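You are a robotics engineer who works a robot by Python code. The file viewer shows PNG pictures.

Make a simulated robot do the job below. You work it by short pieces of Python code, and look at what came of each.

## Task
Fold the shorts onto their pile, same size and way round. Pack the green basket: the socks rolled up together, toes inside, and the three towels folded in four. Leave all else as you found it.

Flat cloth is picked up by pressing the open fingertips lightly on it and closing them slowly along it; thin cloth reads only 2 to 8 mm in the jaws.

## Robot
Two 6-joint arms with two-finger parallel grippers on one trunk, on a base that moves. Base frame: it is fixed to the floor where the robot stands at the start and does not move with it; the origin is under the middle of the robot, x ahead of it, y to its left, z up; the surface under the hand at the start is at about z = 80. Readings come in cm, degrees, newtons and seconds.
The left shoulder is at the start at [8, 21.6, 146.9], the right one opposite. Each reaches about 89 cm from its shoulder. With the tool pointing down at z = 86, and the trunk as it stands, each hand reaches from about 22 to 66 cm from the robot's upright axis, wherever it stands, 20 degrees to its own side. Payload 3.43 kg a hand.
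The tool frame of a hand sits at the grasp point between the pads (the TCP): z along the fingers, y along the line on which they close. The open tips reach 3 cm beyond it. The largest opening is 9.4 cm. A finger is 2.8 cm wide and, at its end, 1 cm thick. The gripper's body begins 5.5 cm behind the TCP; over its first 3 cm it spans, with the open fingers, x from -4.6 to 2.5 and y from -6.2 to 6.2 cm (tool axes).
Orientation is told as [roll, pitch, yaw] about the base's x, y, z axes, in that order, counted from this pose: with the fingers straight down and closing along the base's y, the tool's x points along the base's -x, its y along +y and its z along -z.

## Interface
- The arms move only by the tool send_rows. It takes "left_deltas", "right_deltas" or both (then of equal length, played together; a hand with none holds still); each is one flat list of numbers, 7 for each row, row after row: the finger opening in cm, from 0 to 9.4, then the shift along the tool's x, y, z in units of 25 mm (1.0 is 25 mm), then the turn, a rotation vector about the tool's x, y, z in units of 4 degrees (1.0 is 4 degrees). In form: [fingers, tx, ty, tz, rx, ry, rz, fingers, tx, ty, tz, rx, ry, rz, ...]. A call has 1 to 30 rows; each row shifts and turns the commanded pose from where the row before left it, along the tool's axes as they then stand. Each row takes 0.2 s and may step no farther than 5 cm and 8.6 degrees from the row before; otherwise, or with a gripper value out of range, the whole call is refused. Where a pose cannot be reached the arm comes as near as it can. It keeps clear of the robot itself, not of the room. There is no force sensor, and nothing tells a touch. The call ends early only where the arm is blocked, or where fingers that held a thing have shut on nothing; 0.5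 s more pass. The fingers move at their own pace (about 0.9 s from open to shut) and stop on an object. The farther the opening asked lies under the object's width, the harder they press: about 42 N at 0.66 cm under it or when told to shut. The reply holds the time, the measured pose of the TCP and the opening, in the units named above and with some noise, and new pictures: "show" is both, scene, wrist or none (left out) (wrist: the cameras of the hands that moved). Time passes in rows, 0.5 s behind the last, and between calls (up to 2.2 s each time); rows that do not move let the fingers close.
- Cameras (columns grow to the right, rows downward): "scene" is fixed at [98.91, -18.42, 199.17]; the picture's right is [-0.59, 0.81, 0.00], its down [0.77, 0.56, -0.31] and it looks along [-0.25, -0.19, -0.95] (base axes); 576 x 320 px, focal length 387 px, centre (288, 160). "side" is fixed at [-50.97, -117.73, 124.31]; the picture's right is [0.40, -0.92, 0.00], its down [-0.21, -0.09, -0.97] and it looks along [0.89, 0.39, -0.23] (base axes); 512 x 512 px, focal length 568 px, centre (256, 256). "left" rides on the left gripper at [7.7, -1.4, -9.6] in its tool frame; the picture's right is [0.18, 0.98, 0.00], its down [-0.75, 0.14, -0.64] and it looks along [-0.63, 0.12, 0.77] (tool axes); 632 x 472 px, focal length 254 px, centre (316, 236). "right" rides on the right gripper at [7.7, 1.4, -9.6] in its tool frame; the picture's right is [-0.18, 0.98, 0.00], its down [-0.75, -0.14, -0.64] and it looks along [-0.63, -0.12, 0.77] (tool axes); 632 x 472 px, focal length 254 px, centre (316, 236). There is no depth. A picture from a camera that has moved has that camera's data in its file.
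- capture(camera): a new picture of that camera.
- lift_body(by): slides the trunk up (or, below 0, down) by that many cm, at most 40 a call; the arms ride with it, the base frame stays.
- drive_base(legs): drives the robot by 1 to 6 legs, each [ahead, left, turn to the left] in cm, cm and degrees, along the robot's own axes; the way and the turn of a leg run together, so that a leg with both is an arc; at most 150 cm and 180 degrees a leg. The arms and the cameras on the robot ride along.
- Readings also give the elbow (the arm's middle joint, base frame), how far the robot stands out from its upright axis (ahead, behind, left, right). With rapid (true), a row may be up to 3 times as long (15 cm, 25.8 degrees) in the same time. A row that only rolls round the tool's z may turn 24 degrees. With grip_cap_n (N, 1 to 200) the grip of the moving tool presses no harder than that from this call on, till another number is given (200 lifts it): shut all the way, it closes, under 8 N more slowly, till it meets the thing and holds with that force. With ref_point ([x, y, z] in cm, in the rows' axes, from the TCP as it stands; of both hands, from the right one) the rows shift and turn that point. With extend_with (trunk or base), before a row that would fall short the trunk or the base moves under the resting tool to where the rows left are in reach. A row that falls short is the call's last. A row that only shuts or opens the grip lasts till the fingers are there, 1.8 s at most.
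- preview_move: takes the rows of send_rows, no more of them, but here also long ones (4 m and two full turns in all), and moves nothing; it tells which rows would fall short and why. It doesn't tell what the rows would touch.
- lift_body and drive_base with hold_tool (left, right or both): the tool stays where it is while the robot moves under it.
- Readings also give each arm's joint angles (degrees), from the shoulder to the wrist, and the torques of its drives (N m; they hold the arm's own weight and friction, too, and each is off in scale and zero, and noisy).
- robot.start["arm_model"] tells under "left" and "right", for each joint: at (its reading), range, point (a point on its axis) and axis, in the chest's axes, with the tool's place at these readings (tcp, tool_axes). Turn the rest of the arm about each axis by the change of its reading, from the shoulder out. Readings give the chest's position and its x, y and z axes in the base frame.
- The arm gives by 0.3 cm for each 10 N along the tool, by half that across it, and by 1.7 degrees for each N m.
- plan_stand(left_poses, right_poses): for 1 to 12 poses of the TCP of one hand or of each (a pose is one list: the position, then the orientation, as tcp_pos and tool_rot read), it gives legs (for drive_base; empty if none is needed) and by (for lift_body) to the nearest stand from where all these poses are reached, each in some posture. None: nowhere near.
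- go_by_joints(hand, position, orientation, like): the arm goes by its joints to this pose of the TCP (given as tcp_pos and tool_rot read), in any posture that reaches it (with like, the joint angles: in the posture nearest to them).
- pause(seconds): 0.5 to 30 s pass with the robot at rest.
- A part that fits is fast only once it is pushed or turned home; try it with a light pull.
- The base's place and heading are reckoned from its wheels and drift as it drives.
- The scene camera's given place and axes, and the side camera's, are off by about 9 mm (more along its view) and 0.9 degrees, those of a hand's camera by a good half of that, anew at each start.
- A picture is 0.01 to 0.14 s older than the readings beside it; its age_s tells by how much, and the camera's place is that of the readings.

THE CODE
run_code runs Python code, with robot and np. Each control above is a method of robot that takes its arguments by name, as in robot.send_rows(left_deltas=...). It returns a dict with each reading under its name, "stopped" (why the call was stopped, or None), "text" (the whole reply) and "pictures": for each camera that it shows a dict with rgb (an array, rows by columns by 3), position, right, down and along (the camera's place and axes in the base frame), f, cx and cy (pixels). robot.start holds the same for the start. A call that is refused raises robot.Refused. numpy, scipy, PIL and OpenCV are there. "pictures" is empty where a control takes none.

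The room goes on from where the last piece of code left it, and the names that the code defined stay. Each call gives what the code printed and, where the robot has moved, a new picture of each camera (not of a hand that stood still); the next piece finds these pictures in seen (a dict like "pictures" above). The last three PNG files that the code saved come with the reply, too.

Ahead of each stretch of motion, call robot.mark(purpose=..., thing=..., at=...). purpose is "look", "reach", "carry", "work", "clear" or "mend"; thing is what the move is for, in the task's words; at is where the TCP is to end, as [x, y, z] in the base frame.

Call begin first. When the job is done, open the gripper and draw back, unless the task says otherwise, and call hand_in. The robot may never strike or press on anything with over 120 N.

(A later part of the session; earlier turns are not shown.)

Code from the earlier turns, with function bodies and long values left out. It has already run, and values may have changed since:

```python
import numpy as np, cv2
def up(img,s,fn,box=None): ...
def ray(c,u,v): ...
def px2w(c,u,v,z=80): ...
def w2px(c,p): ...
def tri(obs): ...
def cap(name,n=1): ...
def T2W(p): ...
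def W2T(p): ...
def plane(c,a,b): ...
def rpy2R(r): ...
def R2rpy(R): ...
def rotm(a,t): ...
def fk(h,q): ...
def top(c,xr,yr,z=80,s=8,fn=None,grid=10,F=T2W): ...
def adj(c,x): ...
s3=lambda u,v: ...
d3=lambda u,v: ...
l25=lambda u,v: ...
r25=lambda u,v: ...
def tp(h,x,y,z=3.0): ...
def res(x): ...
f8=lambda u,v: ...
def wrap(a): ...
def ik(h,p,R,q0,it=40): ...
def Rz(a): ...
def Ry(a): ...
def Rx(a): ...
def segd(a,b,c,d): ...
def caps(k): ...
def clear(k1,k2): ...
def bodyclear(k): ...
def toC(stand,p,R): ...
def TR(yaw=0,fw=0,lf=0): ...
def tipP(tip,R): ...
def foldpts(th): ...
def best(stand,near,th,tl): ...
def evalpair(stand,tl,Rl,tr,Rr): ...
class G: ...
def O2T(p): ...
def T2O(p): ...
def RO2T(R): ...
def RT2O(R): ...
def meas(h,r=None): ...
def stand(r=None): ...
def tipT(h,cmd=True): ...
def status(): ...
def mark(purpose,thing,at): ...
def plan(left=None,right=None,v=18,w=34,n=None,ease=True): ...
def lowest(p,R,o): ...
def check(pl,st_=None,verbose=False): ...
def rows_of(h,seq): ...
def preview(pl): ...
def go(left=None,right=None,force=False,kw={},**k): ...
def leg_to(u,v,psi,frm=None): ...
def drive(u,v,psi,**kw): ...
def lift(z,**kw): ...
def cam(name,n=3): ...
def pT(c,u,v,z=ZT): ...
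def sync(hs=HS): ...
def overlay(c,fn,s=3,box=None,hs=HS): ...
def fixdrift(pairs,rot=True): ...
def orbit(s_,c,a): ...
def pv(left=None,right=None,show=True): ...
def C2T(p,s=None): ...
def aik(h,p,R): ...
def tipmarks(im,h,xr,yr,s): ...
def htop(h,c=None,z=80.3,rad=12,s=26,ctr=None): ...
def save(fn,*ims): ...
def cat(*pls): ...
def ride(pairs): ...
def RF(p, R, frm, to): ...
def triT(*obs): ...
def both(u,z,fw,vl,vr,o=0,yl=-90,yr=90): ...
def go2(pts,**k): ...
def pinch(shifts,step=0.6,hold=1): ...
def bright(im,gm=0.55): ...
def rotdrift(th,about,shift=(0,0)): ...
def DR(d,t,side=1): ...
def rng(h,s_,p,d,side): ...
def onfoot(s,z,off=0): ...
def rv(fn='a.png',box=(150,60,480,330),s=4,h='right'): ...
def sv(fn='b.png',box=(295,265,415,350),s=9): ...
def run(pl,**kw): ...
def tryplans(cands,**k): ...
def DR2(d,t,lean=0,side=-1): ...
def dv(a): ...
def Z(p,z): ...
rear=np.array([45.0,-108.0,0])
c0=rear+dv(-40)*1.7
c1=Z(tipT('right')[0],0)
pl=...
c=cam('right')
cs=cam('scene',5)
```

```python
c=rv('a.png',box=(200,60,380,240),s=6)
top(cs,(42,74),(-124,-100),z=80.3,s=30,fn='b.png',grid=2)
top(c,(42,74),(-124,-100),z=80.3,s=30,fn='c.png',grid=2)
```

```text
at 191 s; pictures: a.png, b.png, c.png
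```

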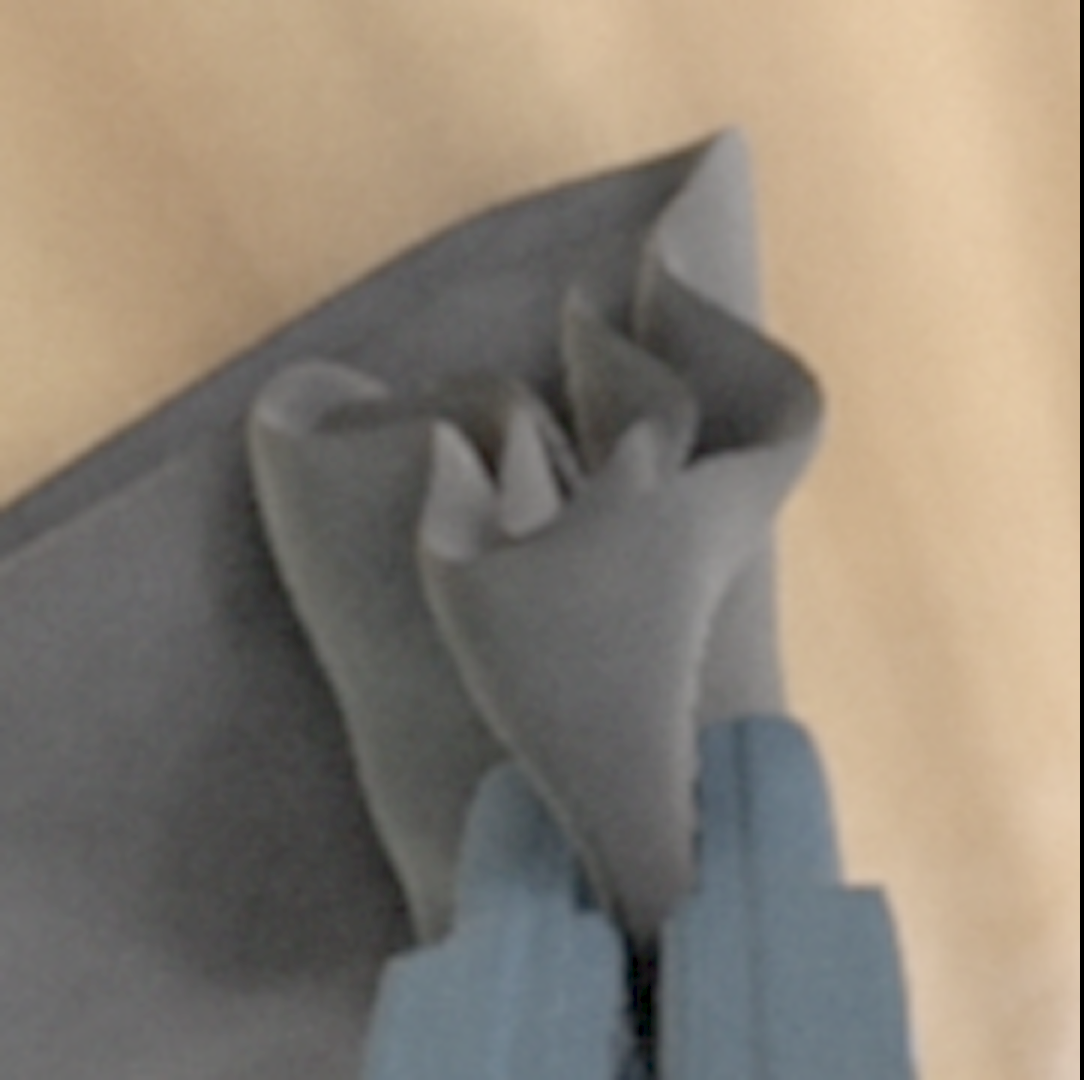

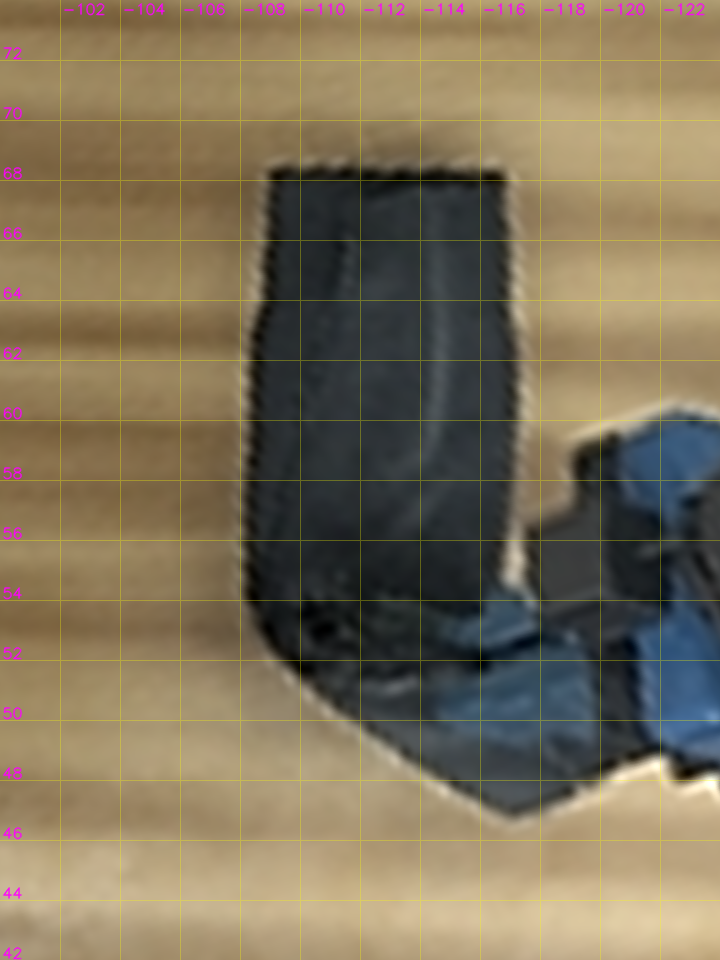

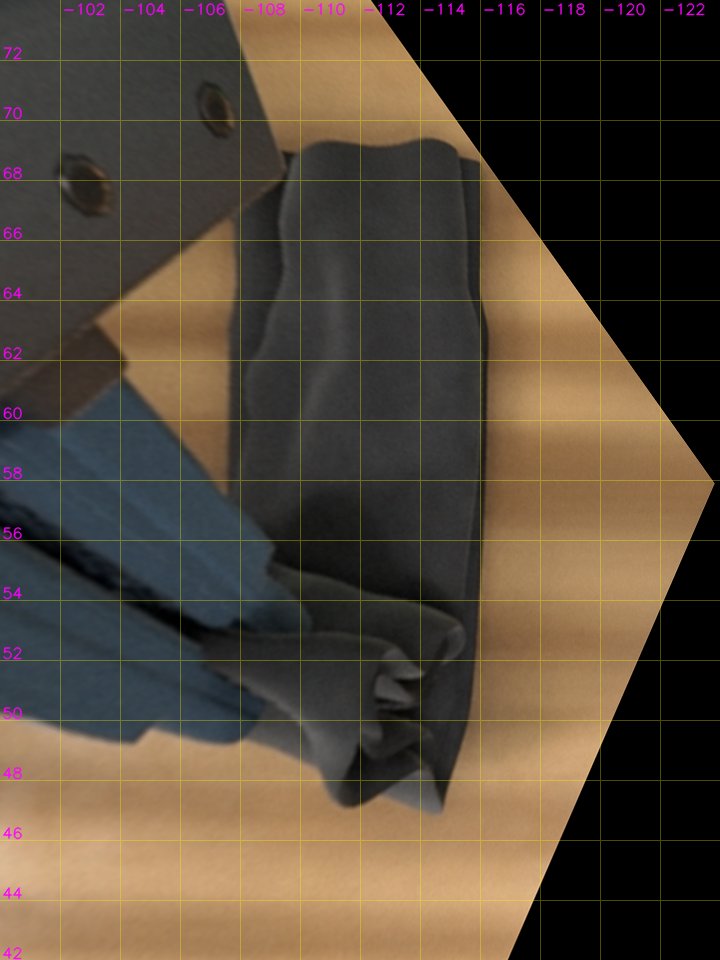

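```python
cands=[[([55.6,-112.2,85.4],DR2(-8,-36+k/2,0),0),([58.2,-112.5,83.3],DR2(0,-42+k,0),0)] for k in (0,3,6)]
pl=tryplans(cands,v=7,w=25)
mark('work','socks',[58.2,-112.5,83.3])
run(pl); status()
c=rv('a.png',box=(100,40,420,330),s=3.5)
cs=cam('scene',5); top(cs,(42,74),(-124,-100),z=80.3,s=30,fn='b.png',grid=2)
cd=sv('c.png')
```

```text
every row is in reach
t 192.4 stopped None stand [   8.9 -110.1   40.8  150. ]
  left tip [ 15.06 -75.26  94.96] err [-0.09  0.09 -0.02] rpy [ -0.3  -7.2 -13.6] open 4.52 q [10.6, -28.1, 0.0, 128.4, 6.7, -97.4, -63.9] tq [-0.93, 2.05, -0.86, 7.7, 0.22, -0.04, 0.12]
  right tip [  58.23 -112.43   83.42] err [0.03 0.07 0.12] rpy [41.9  0.1 90.3] open 0.82 q [29.6, 26.4, 0.0, 35.4, 7.4, -103.1, -80.1] tq [-0.18, 11.29, -0.28, 3.83, 0.0, -1.07, -0.11]
at 192 s; pictures: scene, right, side, a.png, b.png, c.png
```

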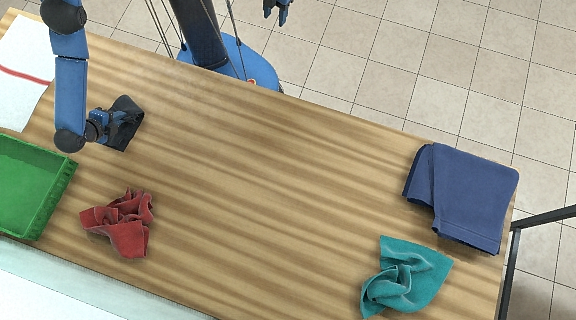

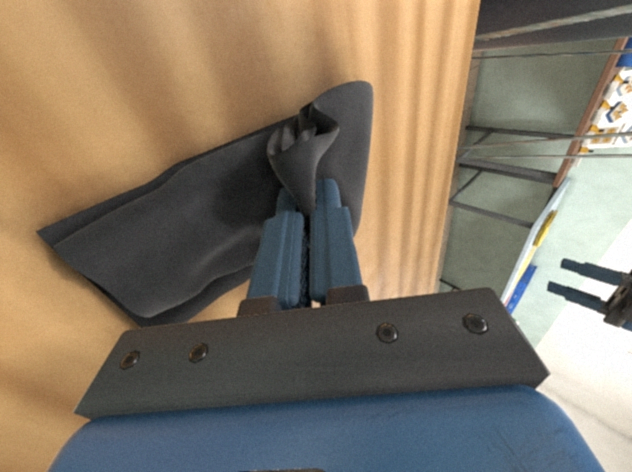

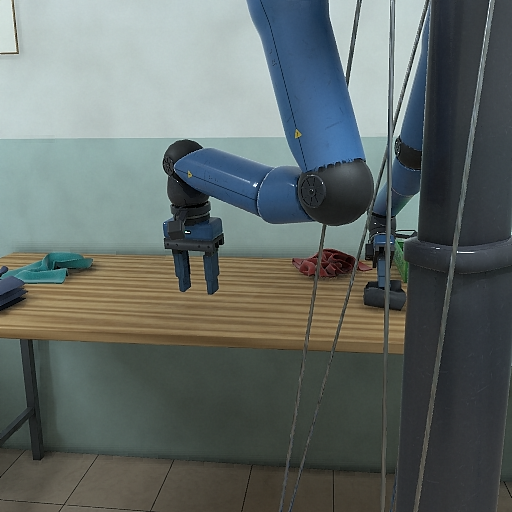

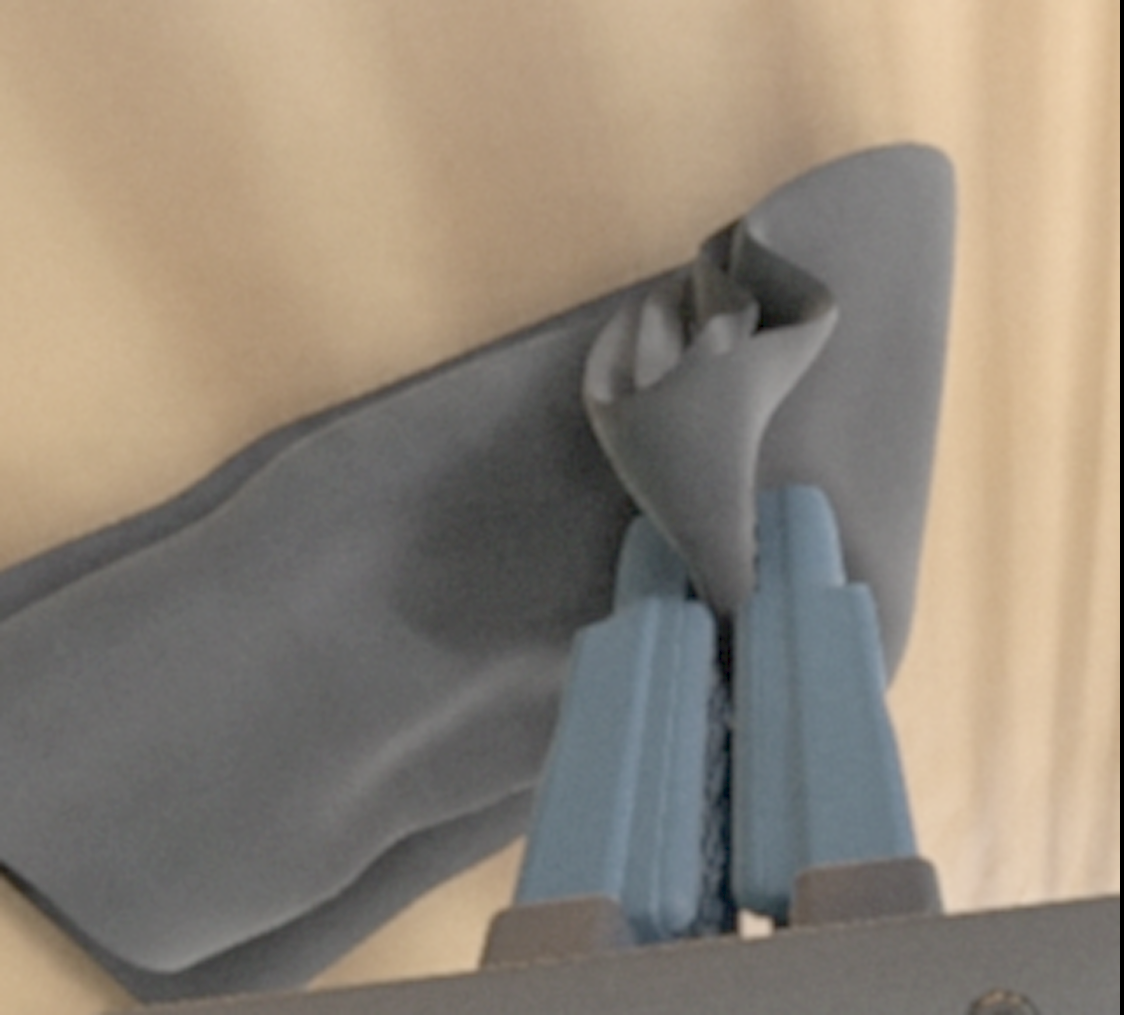

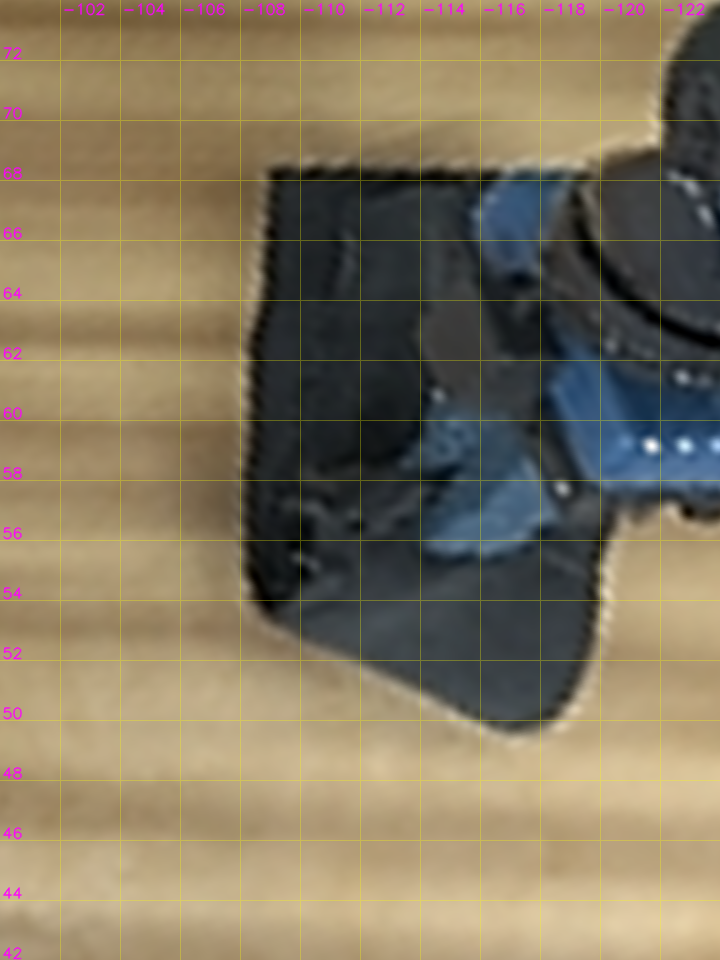

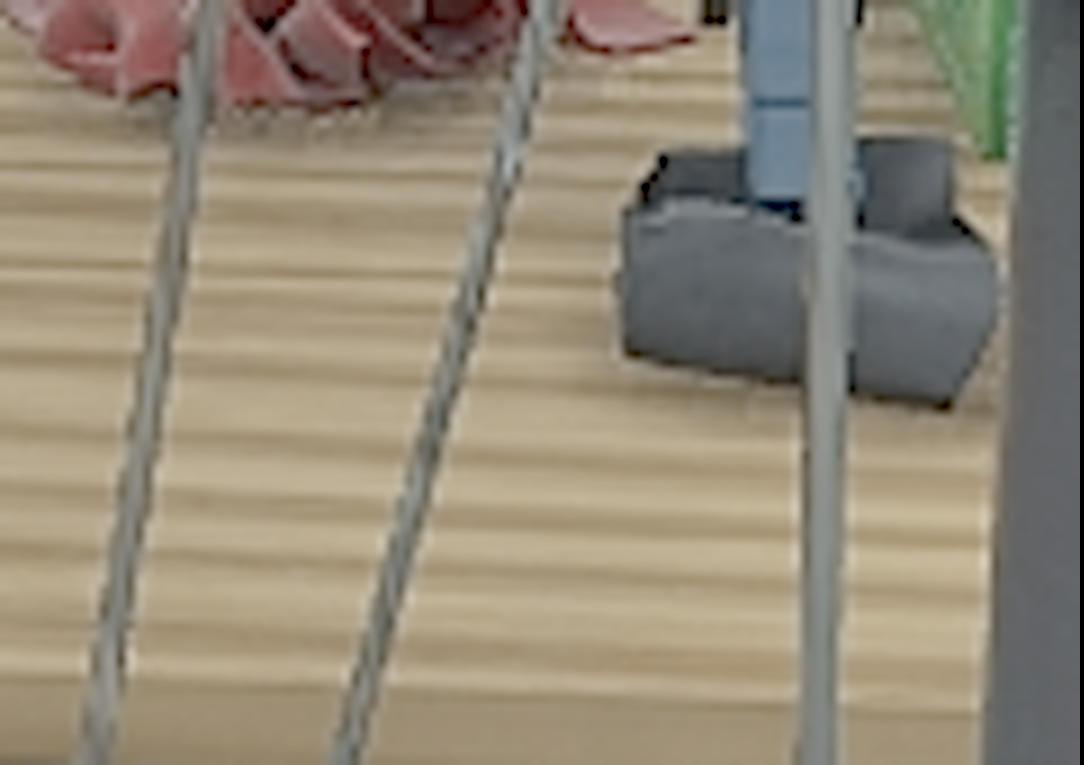

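```python
R=DR2(0,-42,0); ax=R[:,2]; 
ycl=np.array([np.cos(np.radians(42)),0,-np.sin(np.radians(42))])  # closing direction towards the front (lower) finger
p0=np.array([58.7,-112.5,82.6])
p1=p0-0.8*ycl
p2=p1-3.6*ax+[0.3,0,0]
print(p1,p2,ax)
mark('clear','socks',p2)
pl=tryplans([[(p0,R,0),(p1,R,2.4),(p2,DR2(0,-40,0),2.4),([58.5,-112.5,89.5],DR2(-3,-20,0),3.5)]],v=8,w=30)
run(pl); status()
c=rv('a.png',box=(100,0,460,330),s=3.2)
cs=cam('scene',5); top(cs,(42,74),(-124,-100),z=81,s=30,fn='b.png',grid=2)
cd=sv('c.png')
```

```text
[  58.10548414 -112.5          83.13530449] [  60.81435432 -112.5          85.81062586] [-0.66913061  0.         -0.74314483]
every row is in reach
t 194.9 stopped None stand [   9.  -110.1   40.8  150. ]
  left tip [ 15.06 -75.24  94.96] err [-0.09  0.11 -0.02] rpy [ -0.3  -7.2 -13.6] open 4.52 q [10.6, -28.1, 0.0, 128.4, 6.7, -97.4, -63.9] tq [-1.13, 1.2, -0.76, 7.79, 0.16, -0.03, 0.1]
  right tip [  58.56 -112.42   89.57] err [0.06 0.08 0.07] rpy [19.9  0.  87. ] open 3.52 q [28.2, 4.4, 0.0, 87.9, 5.7, -111.3, -73.2] tq [0.76, 7.59, -0.25, 4.98, 0.16, -0.73, -0.04]
at 195 s; pictures: scene, right, side, a.png, b.png, c.png
```

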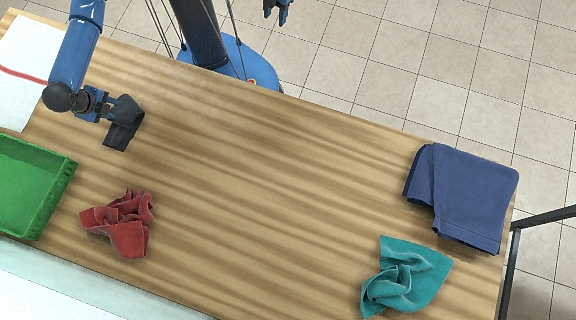

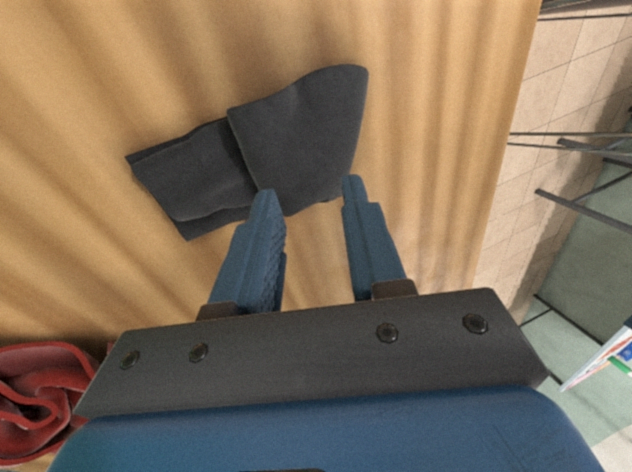

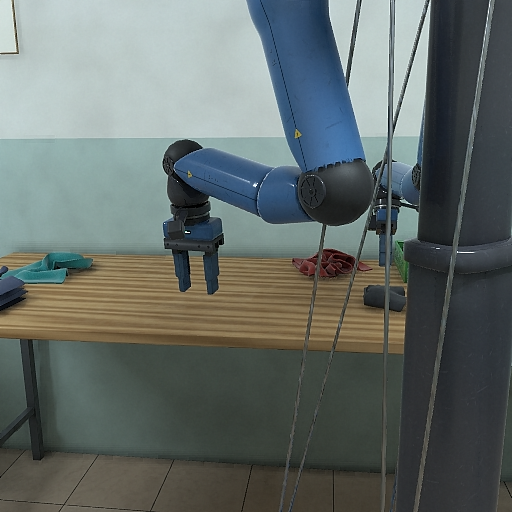

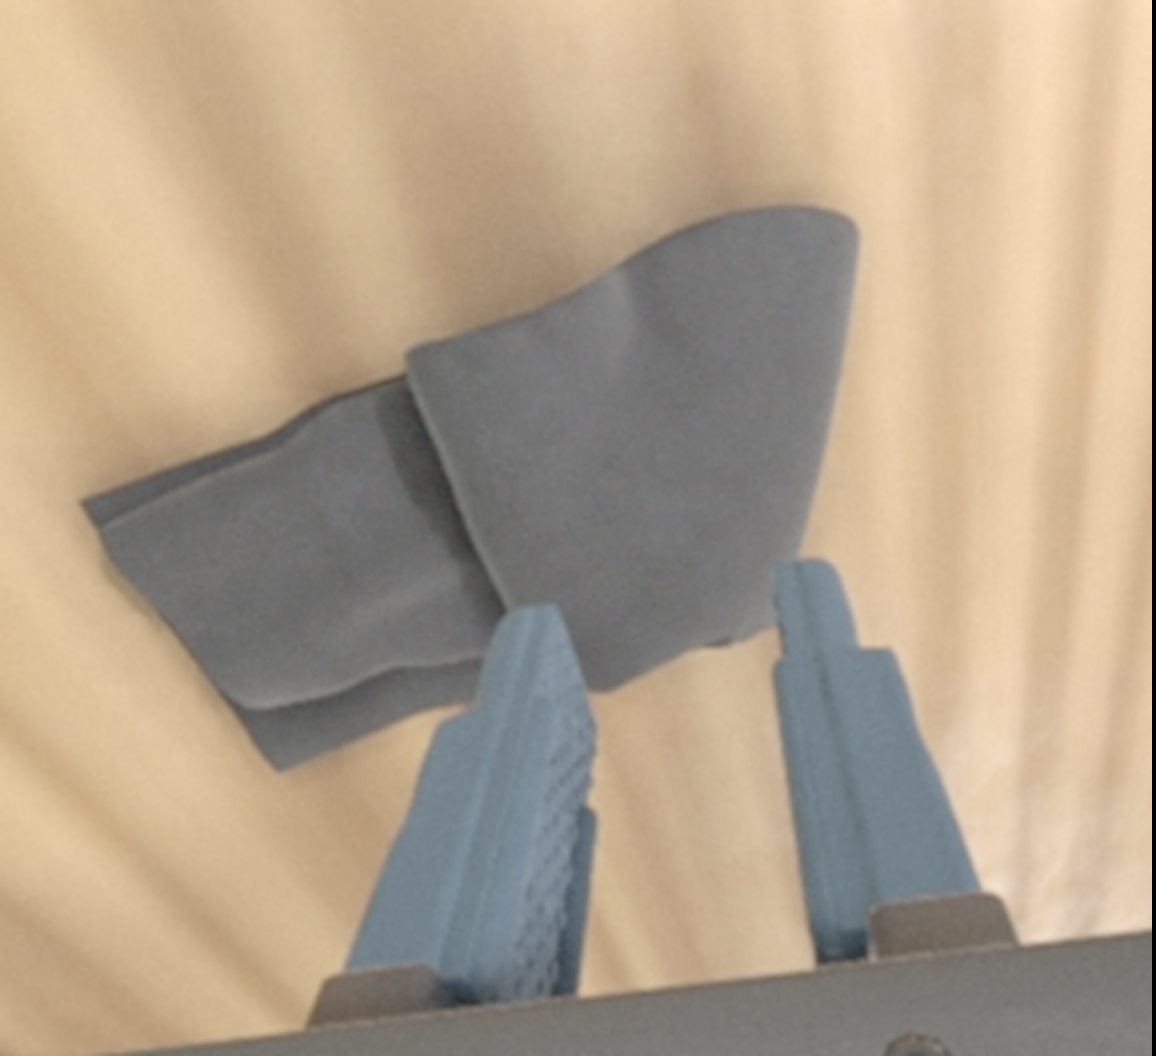

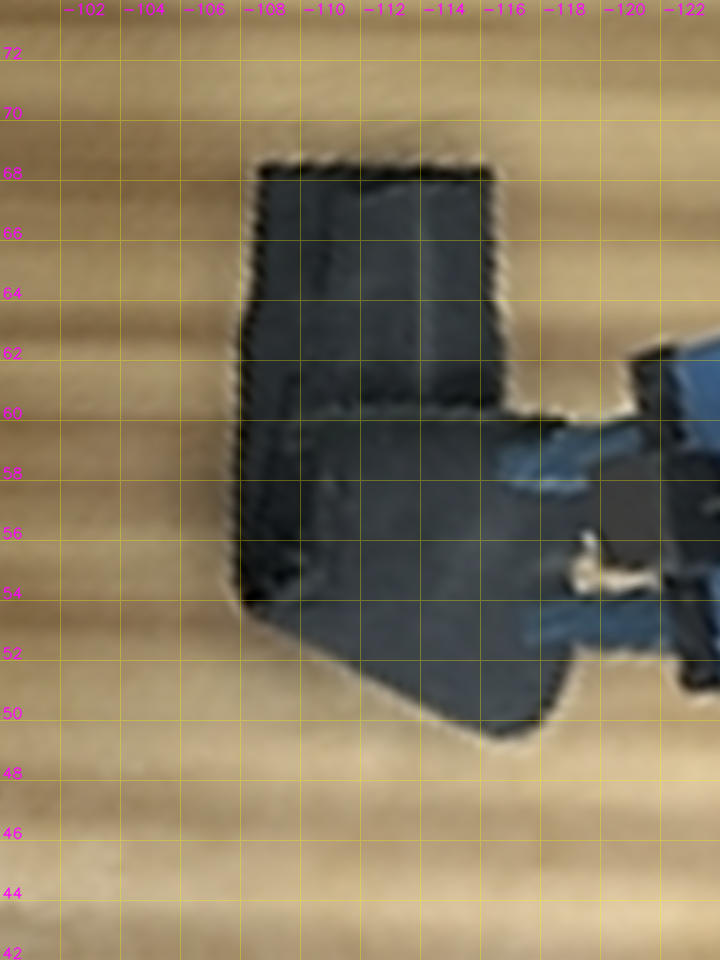

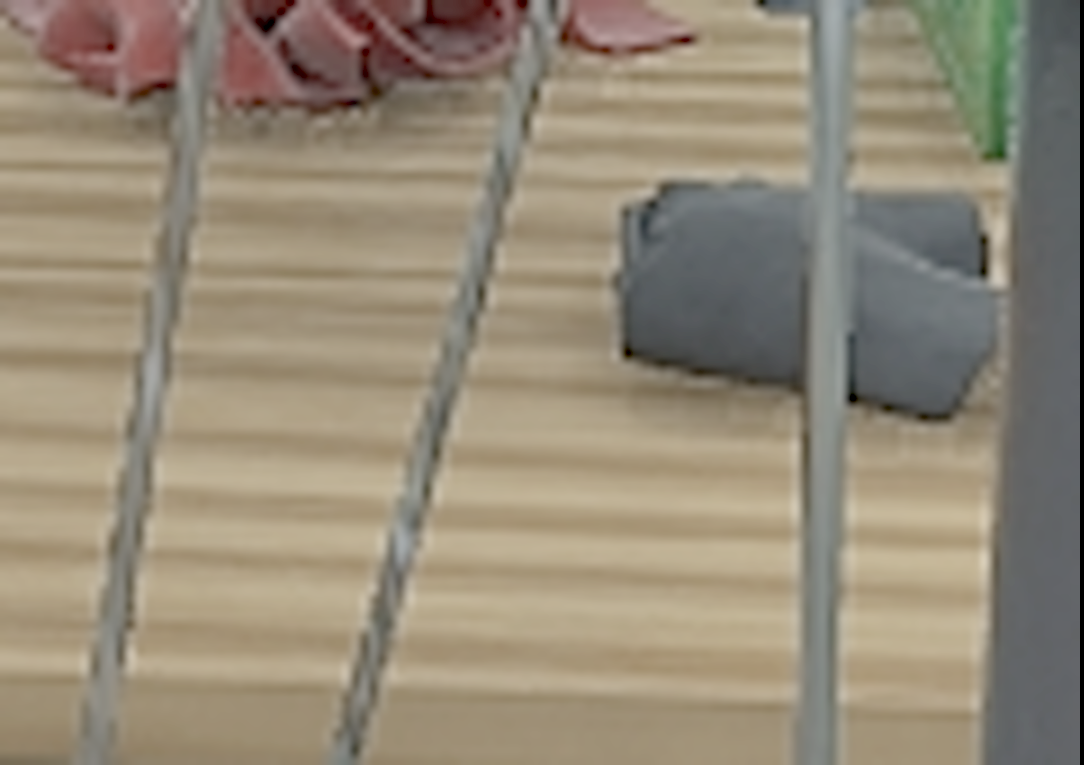

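```python
c=cam('right',5)
a=top(c,(44,72),(-122,-102),z=80.8,s=30,grid=2); b=top(c,(44,72),(-122,-102),z=82.2,s=30,grid=2)
save('a.png',bright(a),bright(b))
cl=cam('left',5); save('b.png',bright(cv2.resize(cl['rgb'],None,fx=2,fy=2,interpolation=cv2.INTER_CUBIC)))
```

```text
at 195 s; pictures: a.png, b.png
```

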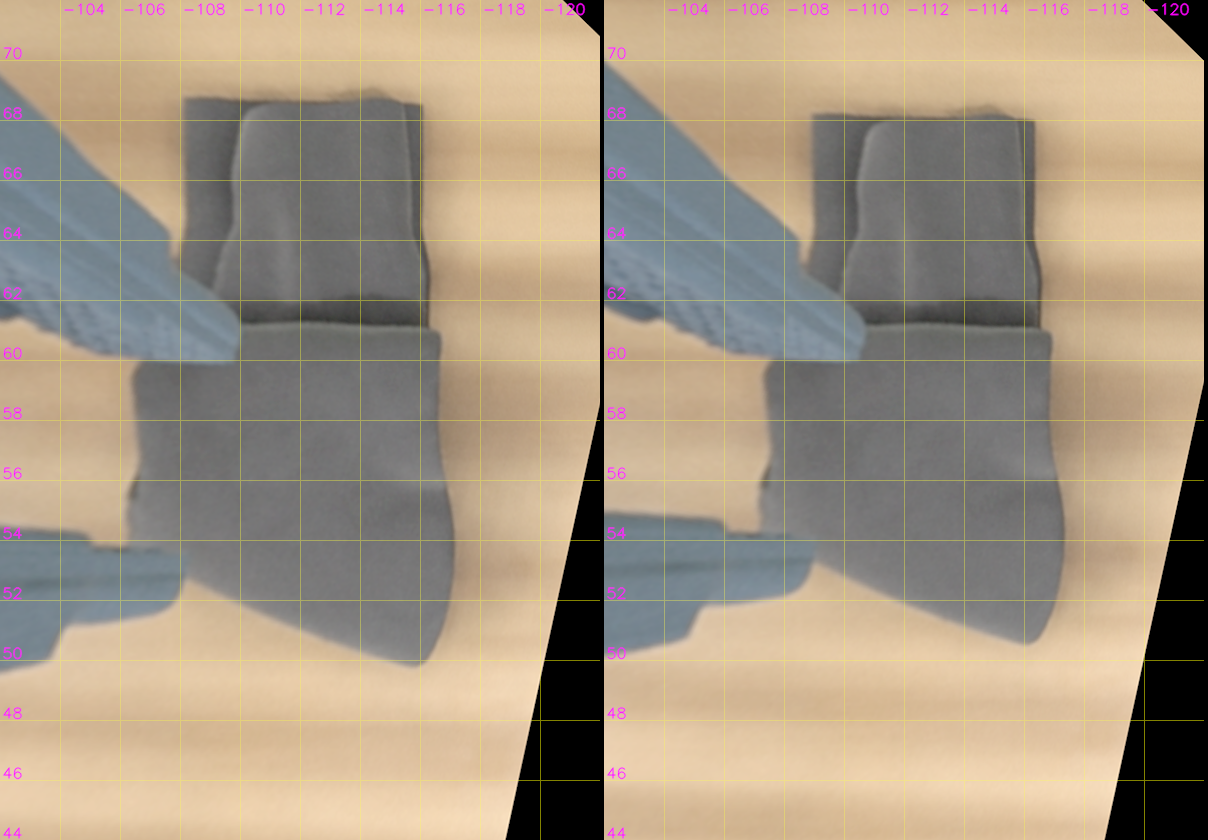

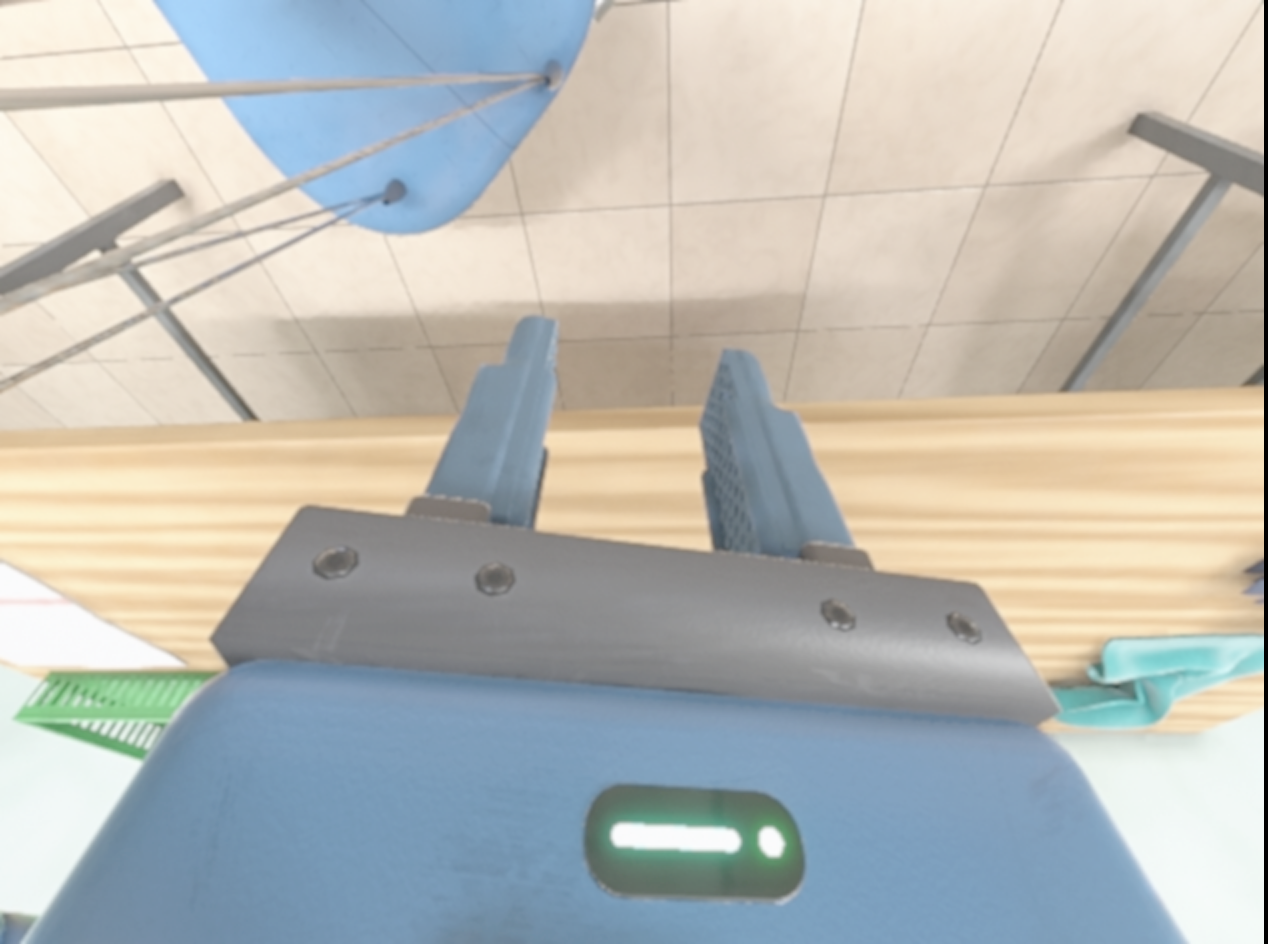

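```python
R=DR2(-8,10,0); c2=np.array([53.0,-113.0,80.95])
mark('reach','socks',c2)
pl=tryplans([[([54.0,-112.9,86.8],DR2(-7,2,0),6.5),(c2+[0,0,2.2],R,7),(c2,R,7)]],v=10,w=30)
run(pl)
mark('work','socks',c2+[1.5,-0.2,-0.15])
run(pinch({'right':[1.5,-0.2,-0.15]},step=0.7)); status()
c=rv('a.png',box=(100,40,420,330),s=3.5)
cd=sv('c.png')
```

```text
every row is in reach
t 199.8 stopped None stand [   8.8 -110.1   40.8  150. ]
  left tip [ 14.98 -75.24  94.95] err [-0.18  0.11 -0.03] rpy [ -0.3  -7.3 -13.6] open 4.52 q [10.6, -28.1, 0.0, 128.3, 6.7, -97.4, -63.9] tq [-1.0, 1.16, -0.88, 8.02, 0.19, 0.0, 0.06]
  right tip [  54.51 -113.15   81.16] err [0.01 0.05 0.37] rpy [-10.3   0.1  82. ] open 0.9 q [18.7, -17.4, 0.0, 95.7, -5.5, -69.6, -58.4] tq [1.17, 1.5, -0.29, 3.69, -0.17, 0.39, -0.07]
at 200 s; pictures: scene, right, side, a.png, c.png
```

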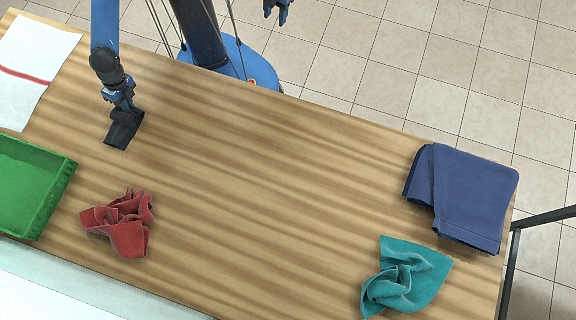

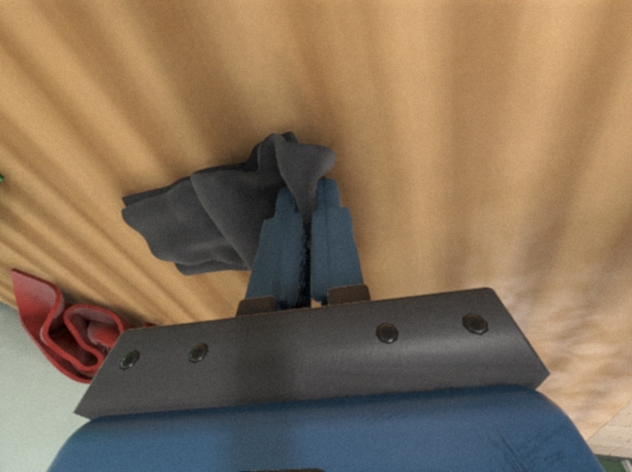

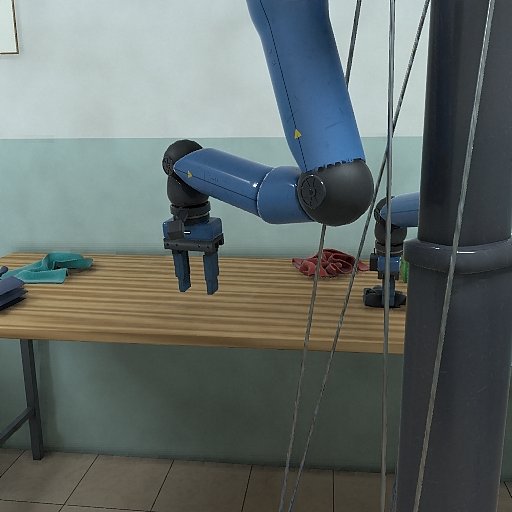

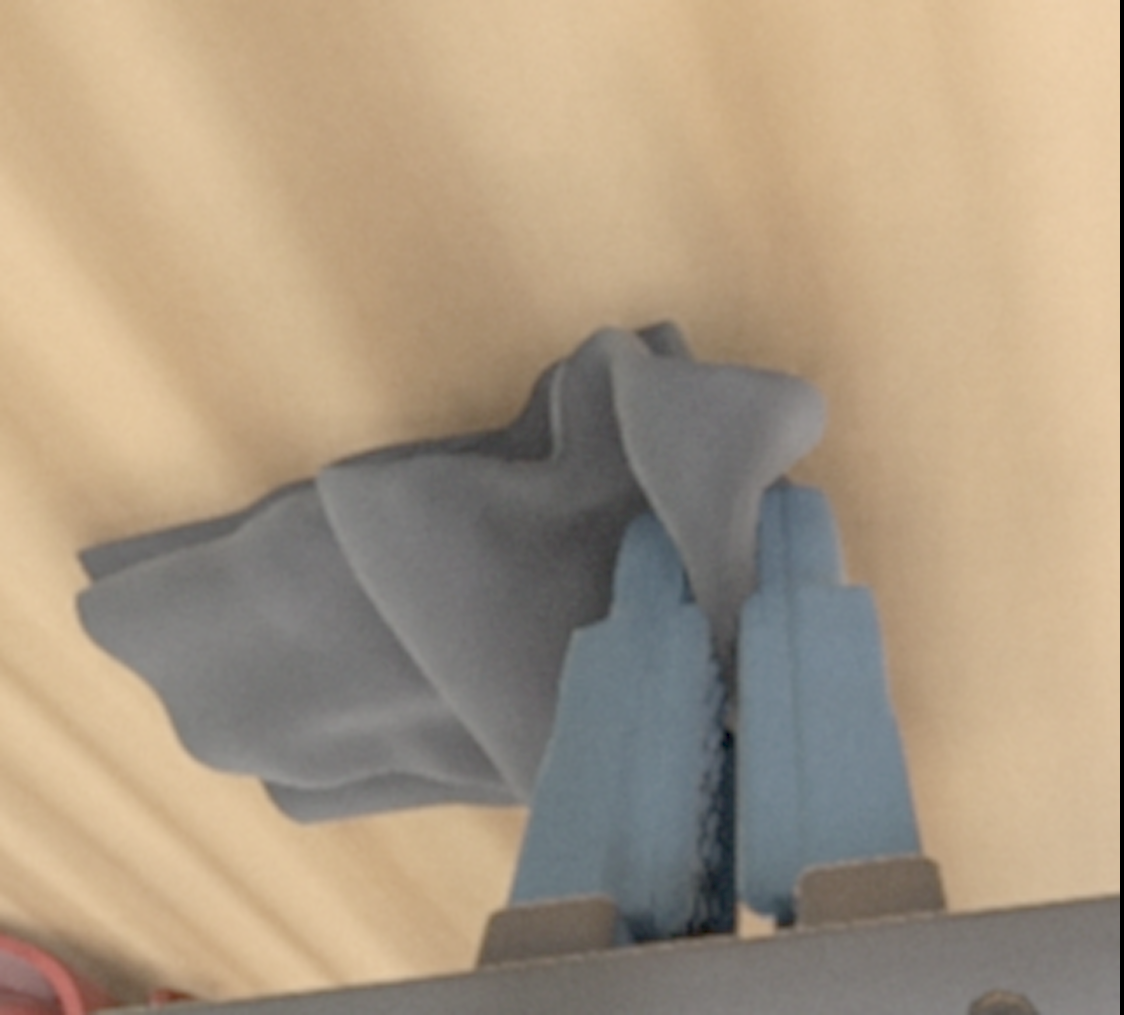

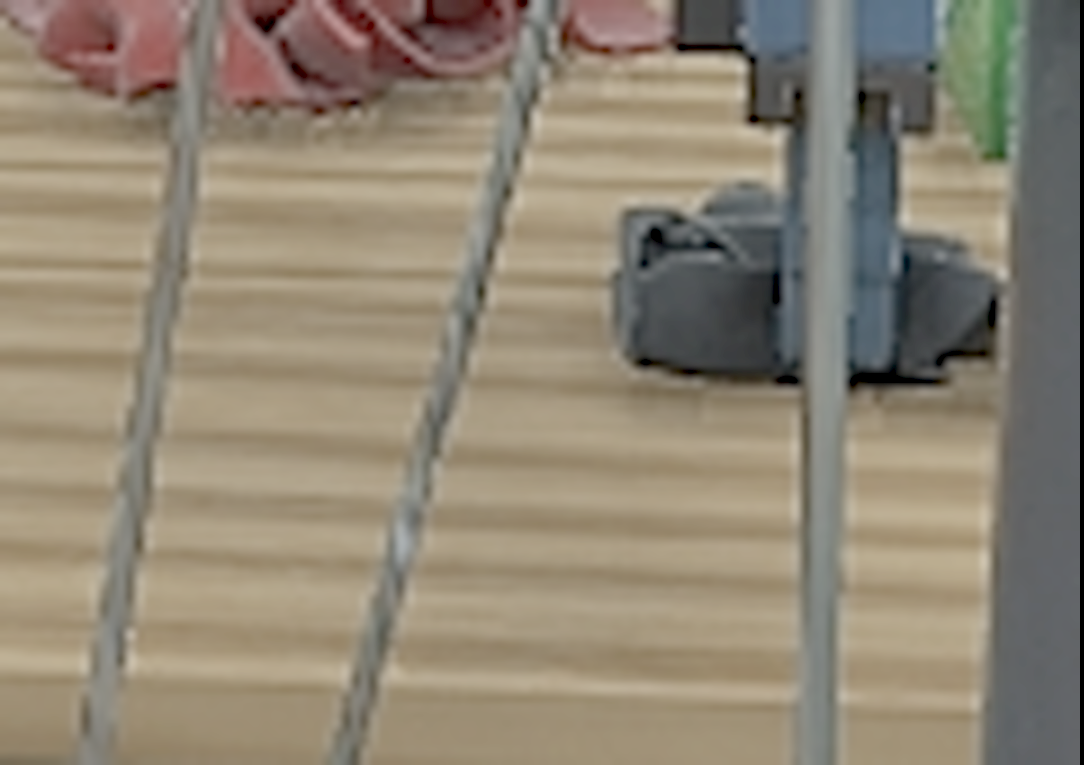

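```python
cands=[[([55.4,-113.1,84.2],DR2(-7,2,0),0),([58.5,-112.9,86.6],DR2(-4,-10,0),0),([62.3,-112.7,86.6],DR2(-1,-19+k/2,0),0),([65.4,-112.5,84.2],DR2(2,-28+k,0),0)] for k in (0,3,6,9)]
pl=tryplans(cands,v=8,w=25)
mark('work','socks',[65.4,-112.5,84.2])
run(pl); status()
c=rv('a.png',box=(100,40,420,330),s=3.5)
cs=cam('scene',5); top(cs,(48,80),(-124,-100),z=81,s=30,fn='b.png',grid=2)
cd=sv('c.png')
```

```text
every row is in reach
t 203.1 stopped None stand [   8.9 -110.1   40.8  150. ]
  left tip [ 15.05 -75.25  94.96] err [-0.1   0.1  -0.02] rpy [ -0.3  -7.2 -13.6] open 4.52 q [10.6, -28.1, 0.0, 128.4, 6.7, -97.4, -63.9] tq [-1.11, 1.66, -0.87, 7.44, 0.14, -0.06, 0.09]
  right tip [  65.51 -112.41   84.41] err [0.11 0.09 0.21] rpy [27.7 -0.1 91.9] open 0.85 q [29.9, 26.4, 0.0, 44.4, 4.3, -98.2, -81.4] tq [0.45, 11.16, -0.28, 4.5, 0.02, -1.06, -0.02]
at 206 s; pictures: scene, right, side, a.png, b.png, c.png
```

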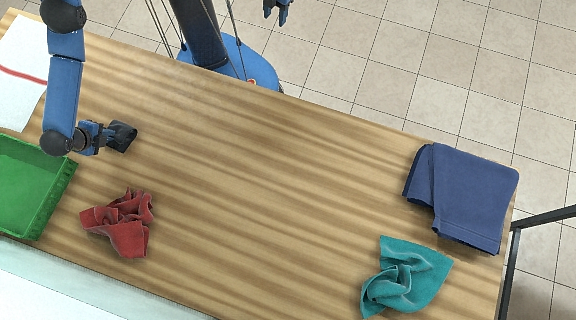

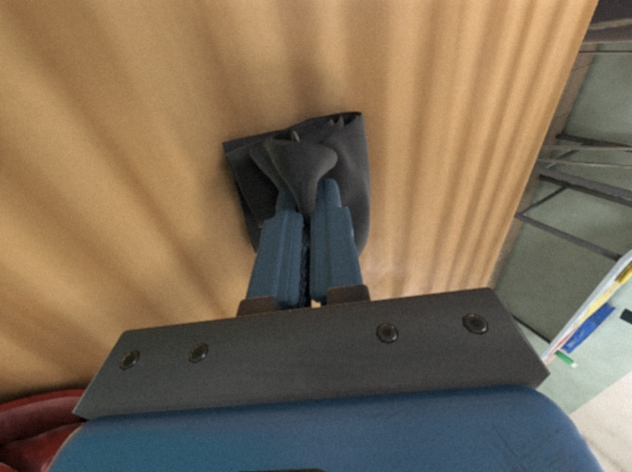

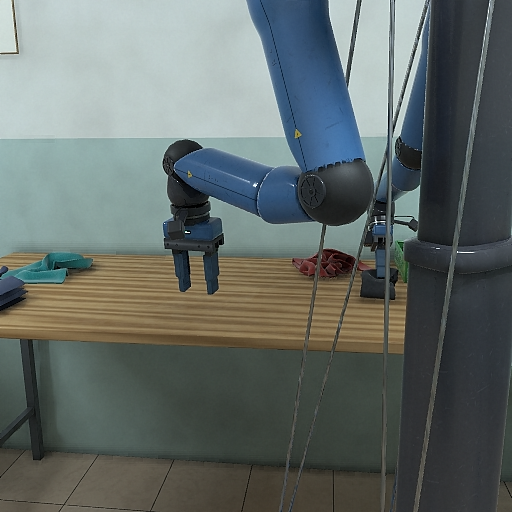

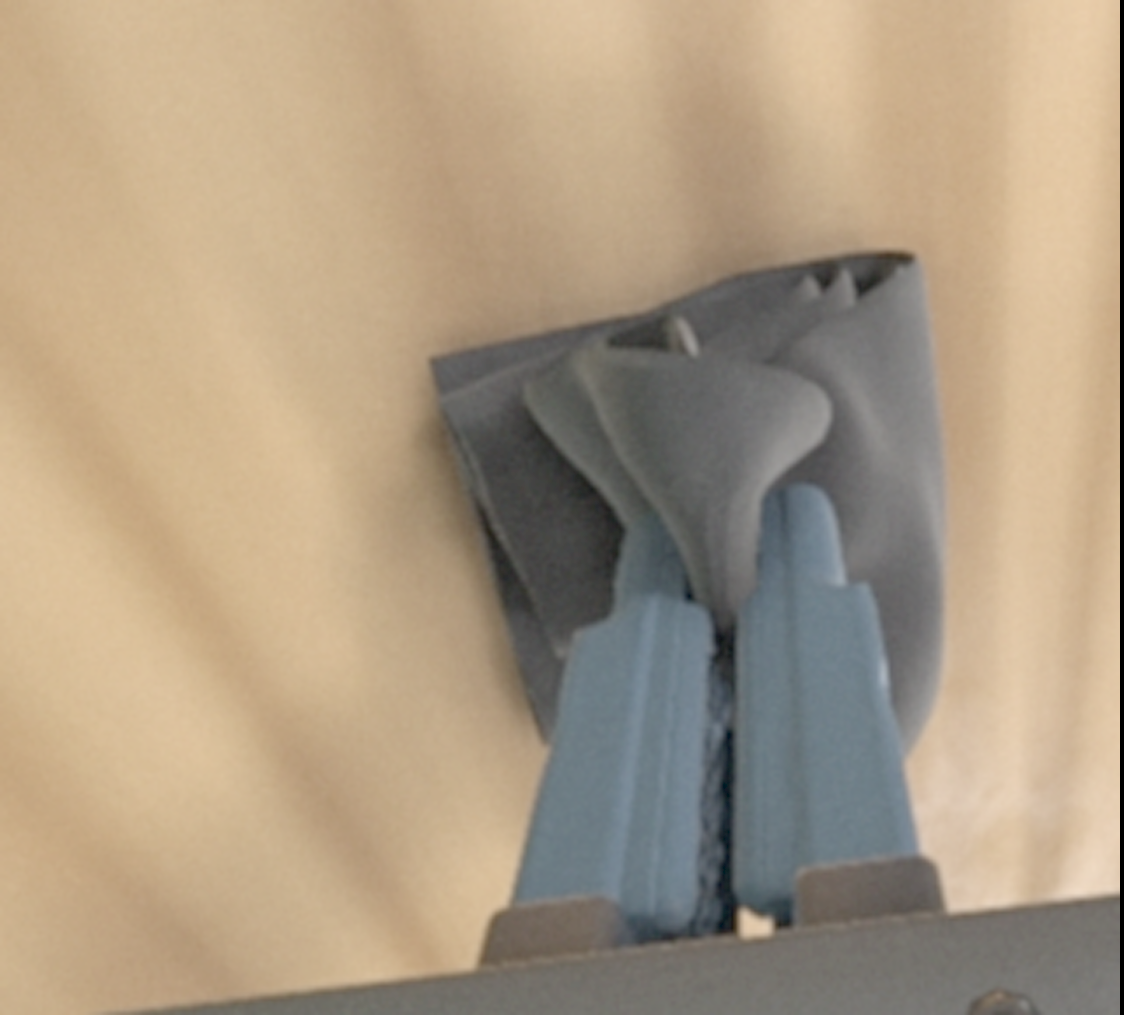

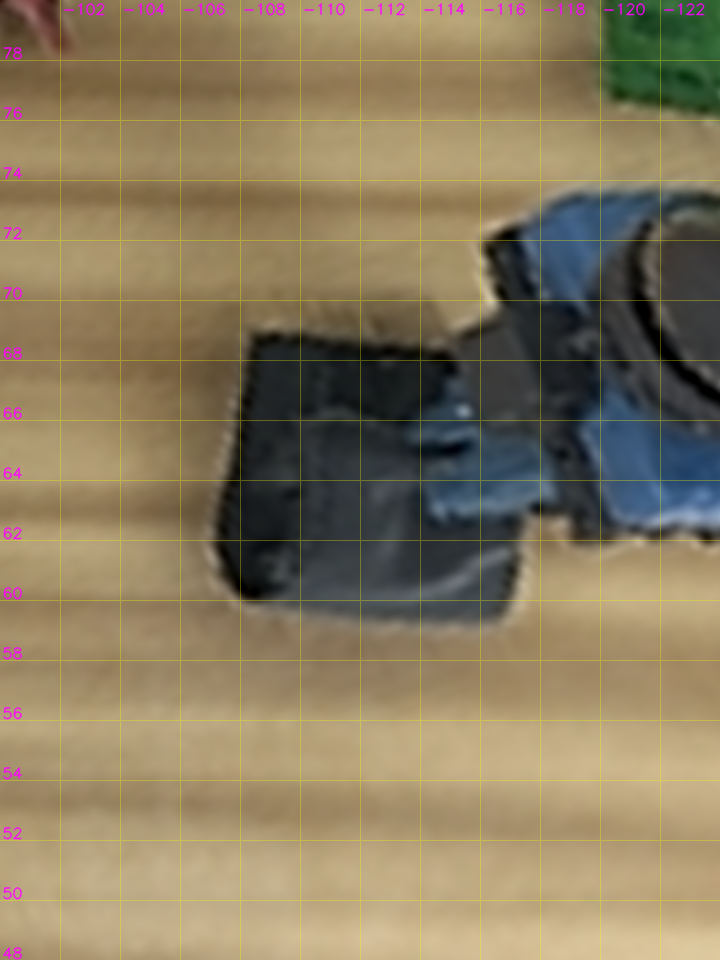

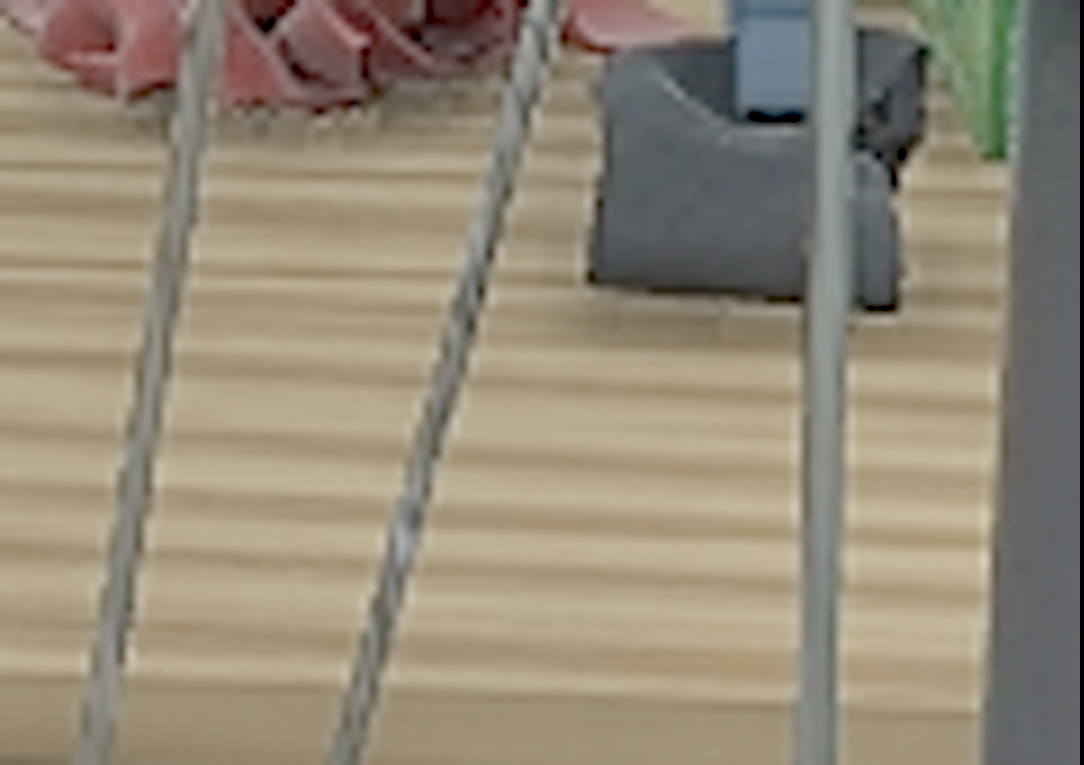

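```python
def relplan(t,p0,ret=3.2):
    R=DR2(2,t,0); ax=R[:,2]; ycl=np.array([np.cos(np.radians(t)),0,np.sin(np.radians(t))])
    p0=np.array(p0); p1=p0-0.8*ycl; p2=p1-ret*ax+[0.4,0,0]
    return [(p0,R,0),(p1,R,2.4),(p2,DR2(2,t+2,0),2.4),([p0[0]-0.5,-112.3,90.0],DR2(0,-10,0),5)]
pl=tryplans([relplan(t,[67.7,-112.3,83.0]) for t in (-30,-28,-26,-24,-22)],v=7,w=25)
mark('clear','socks',[67.2,-112.3,90])
run(pl); status()
c=rv('a.png',box=(100,0,460,330),s=3.2)
cs=cam('scene',5); a=top(cs,(52,78),(-122,-102),z=81.5,s=30,grid=2); b=top(c,(52,78),(-122,-102),z=82,s=30,grid=2); save('b.png',bright(a),bright(b))
cd=sv('c.png')
```

```text
right hand would fall short: row 3 (row 3: the arm is stretched; short by 0.6 cm and 0.0 degrees; another posture of the
every row is in reach
t 212.0 stopped None stand [   9.  -110.1   40.8  150. ]
  left tip [ 15.08 -75.24  94.96] err [-0.08  0.11 -0.02] rpy [ -0.3  -7.2 -13.6] open 4.52 q [10.6, -28.1, 0.0, 128.4, 6.7, -97.4, -63.9] tq [-0.68, 0.6, -1.12, 7.51, 0.22, 0.0, 0.08]
  right tip [  67.19 -112.19   90.13] err [-0.01  0.11  0.13] rpy [ 9.9  0.2 90.2] open 4.84 q [28.6, 12.0, 0.0, 81.1, 1.9, -102.7, -77.7] tq [0.71, 9.65, -0.19, 5.11, 0.07, -0.28, -0.06]
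at 212 s; pictures: scene, right, side, a.png, b.png, c.png
```

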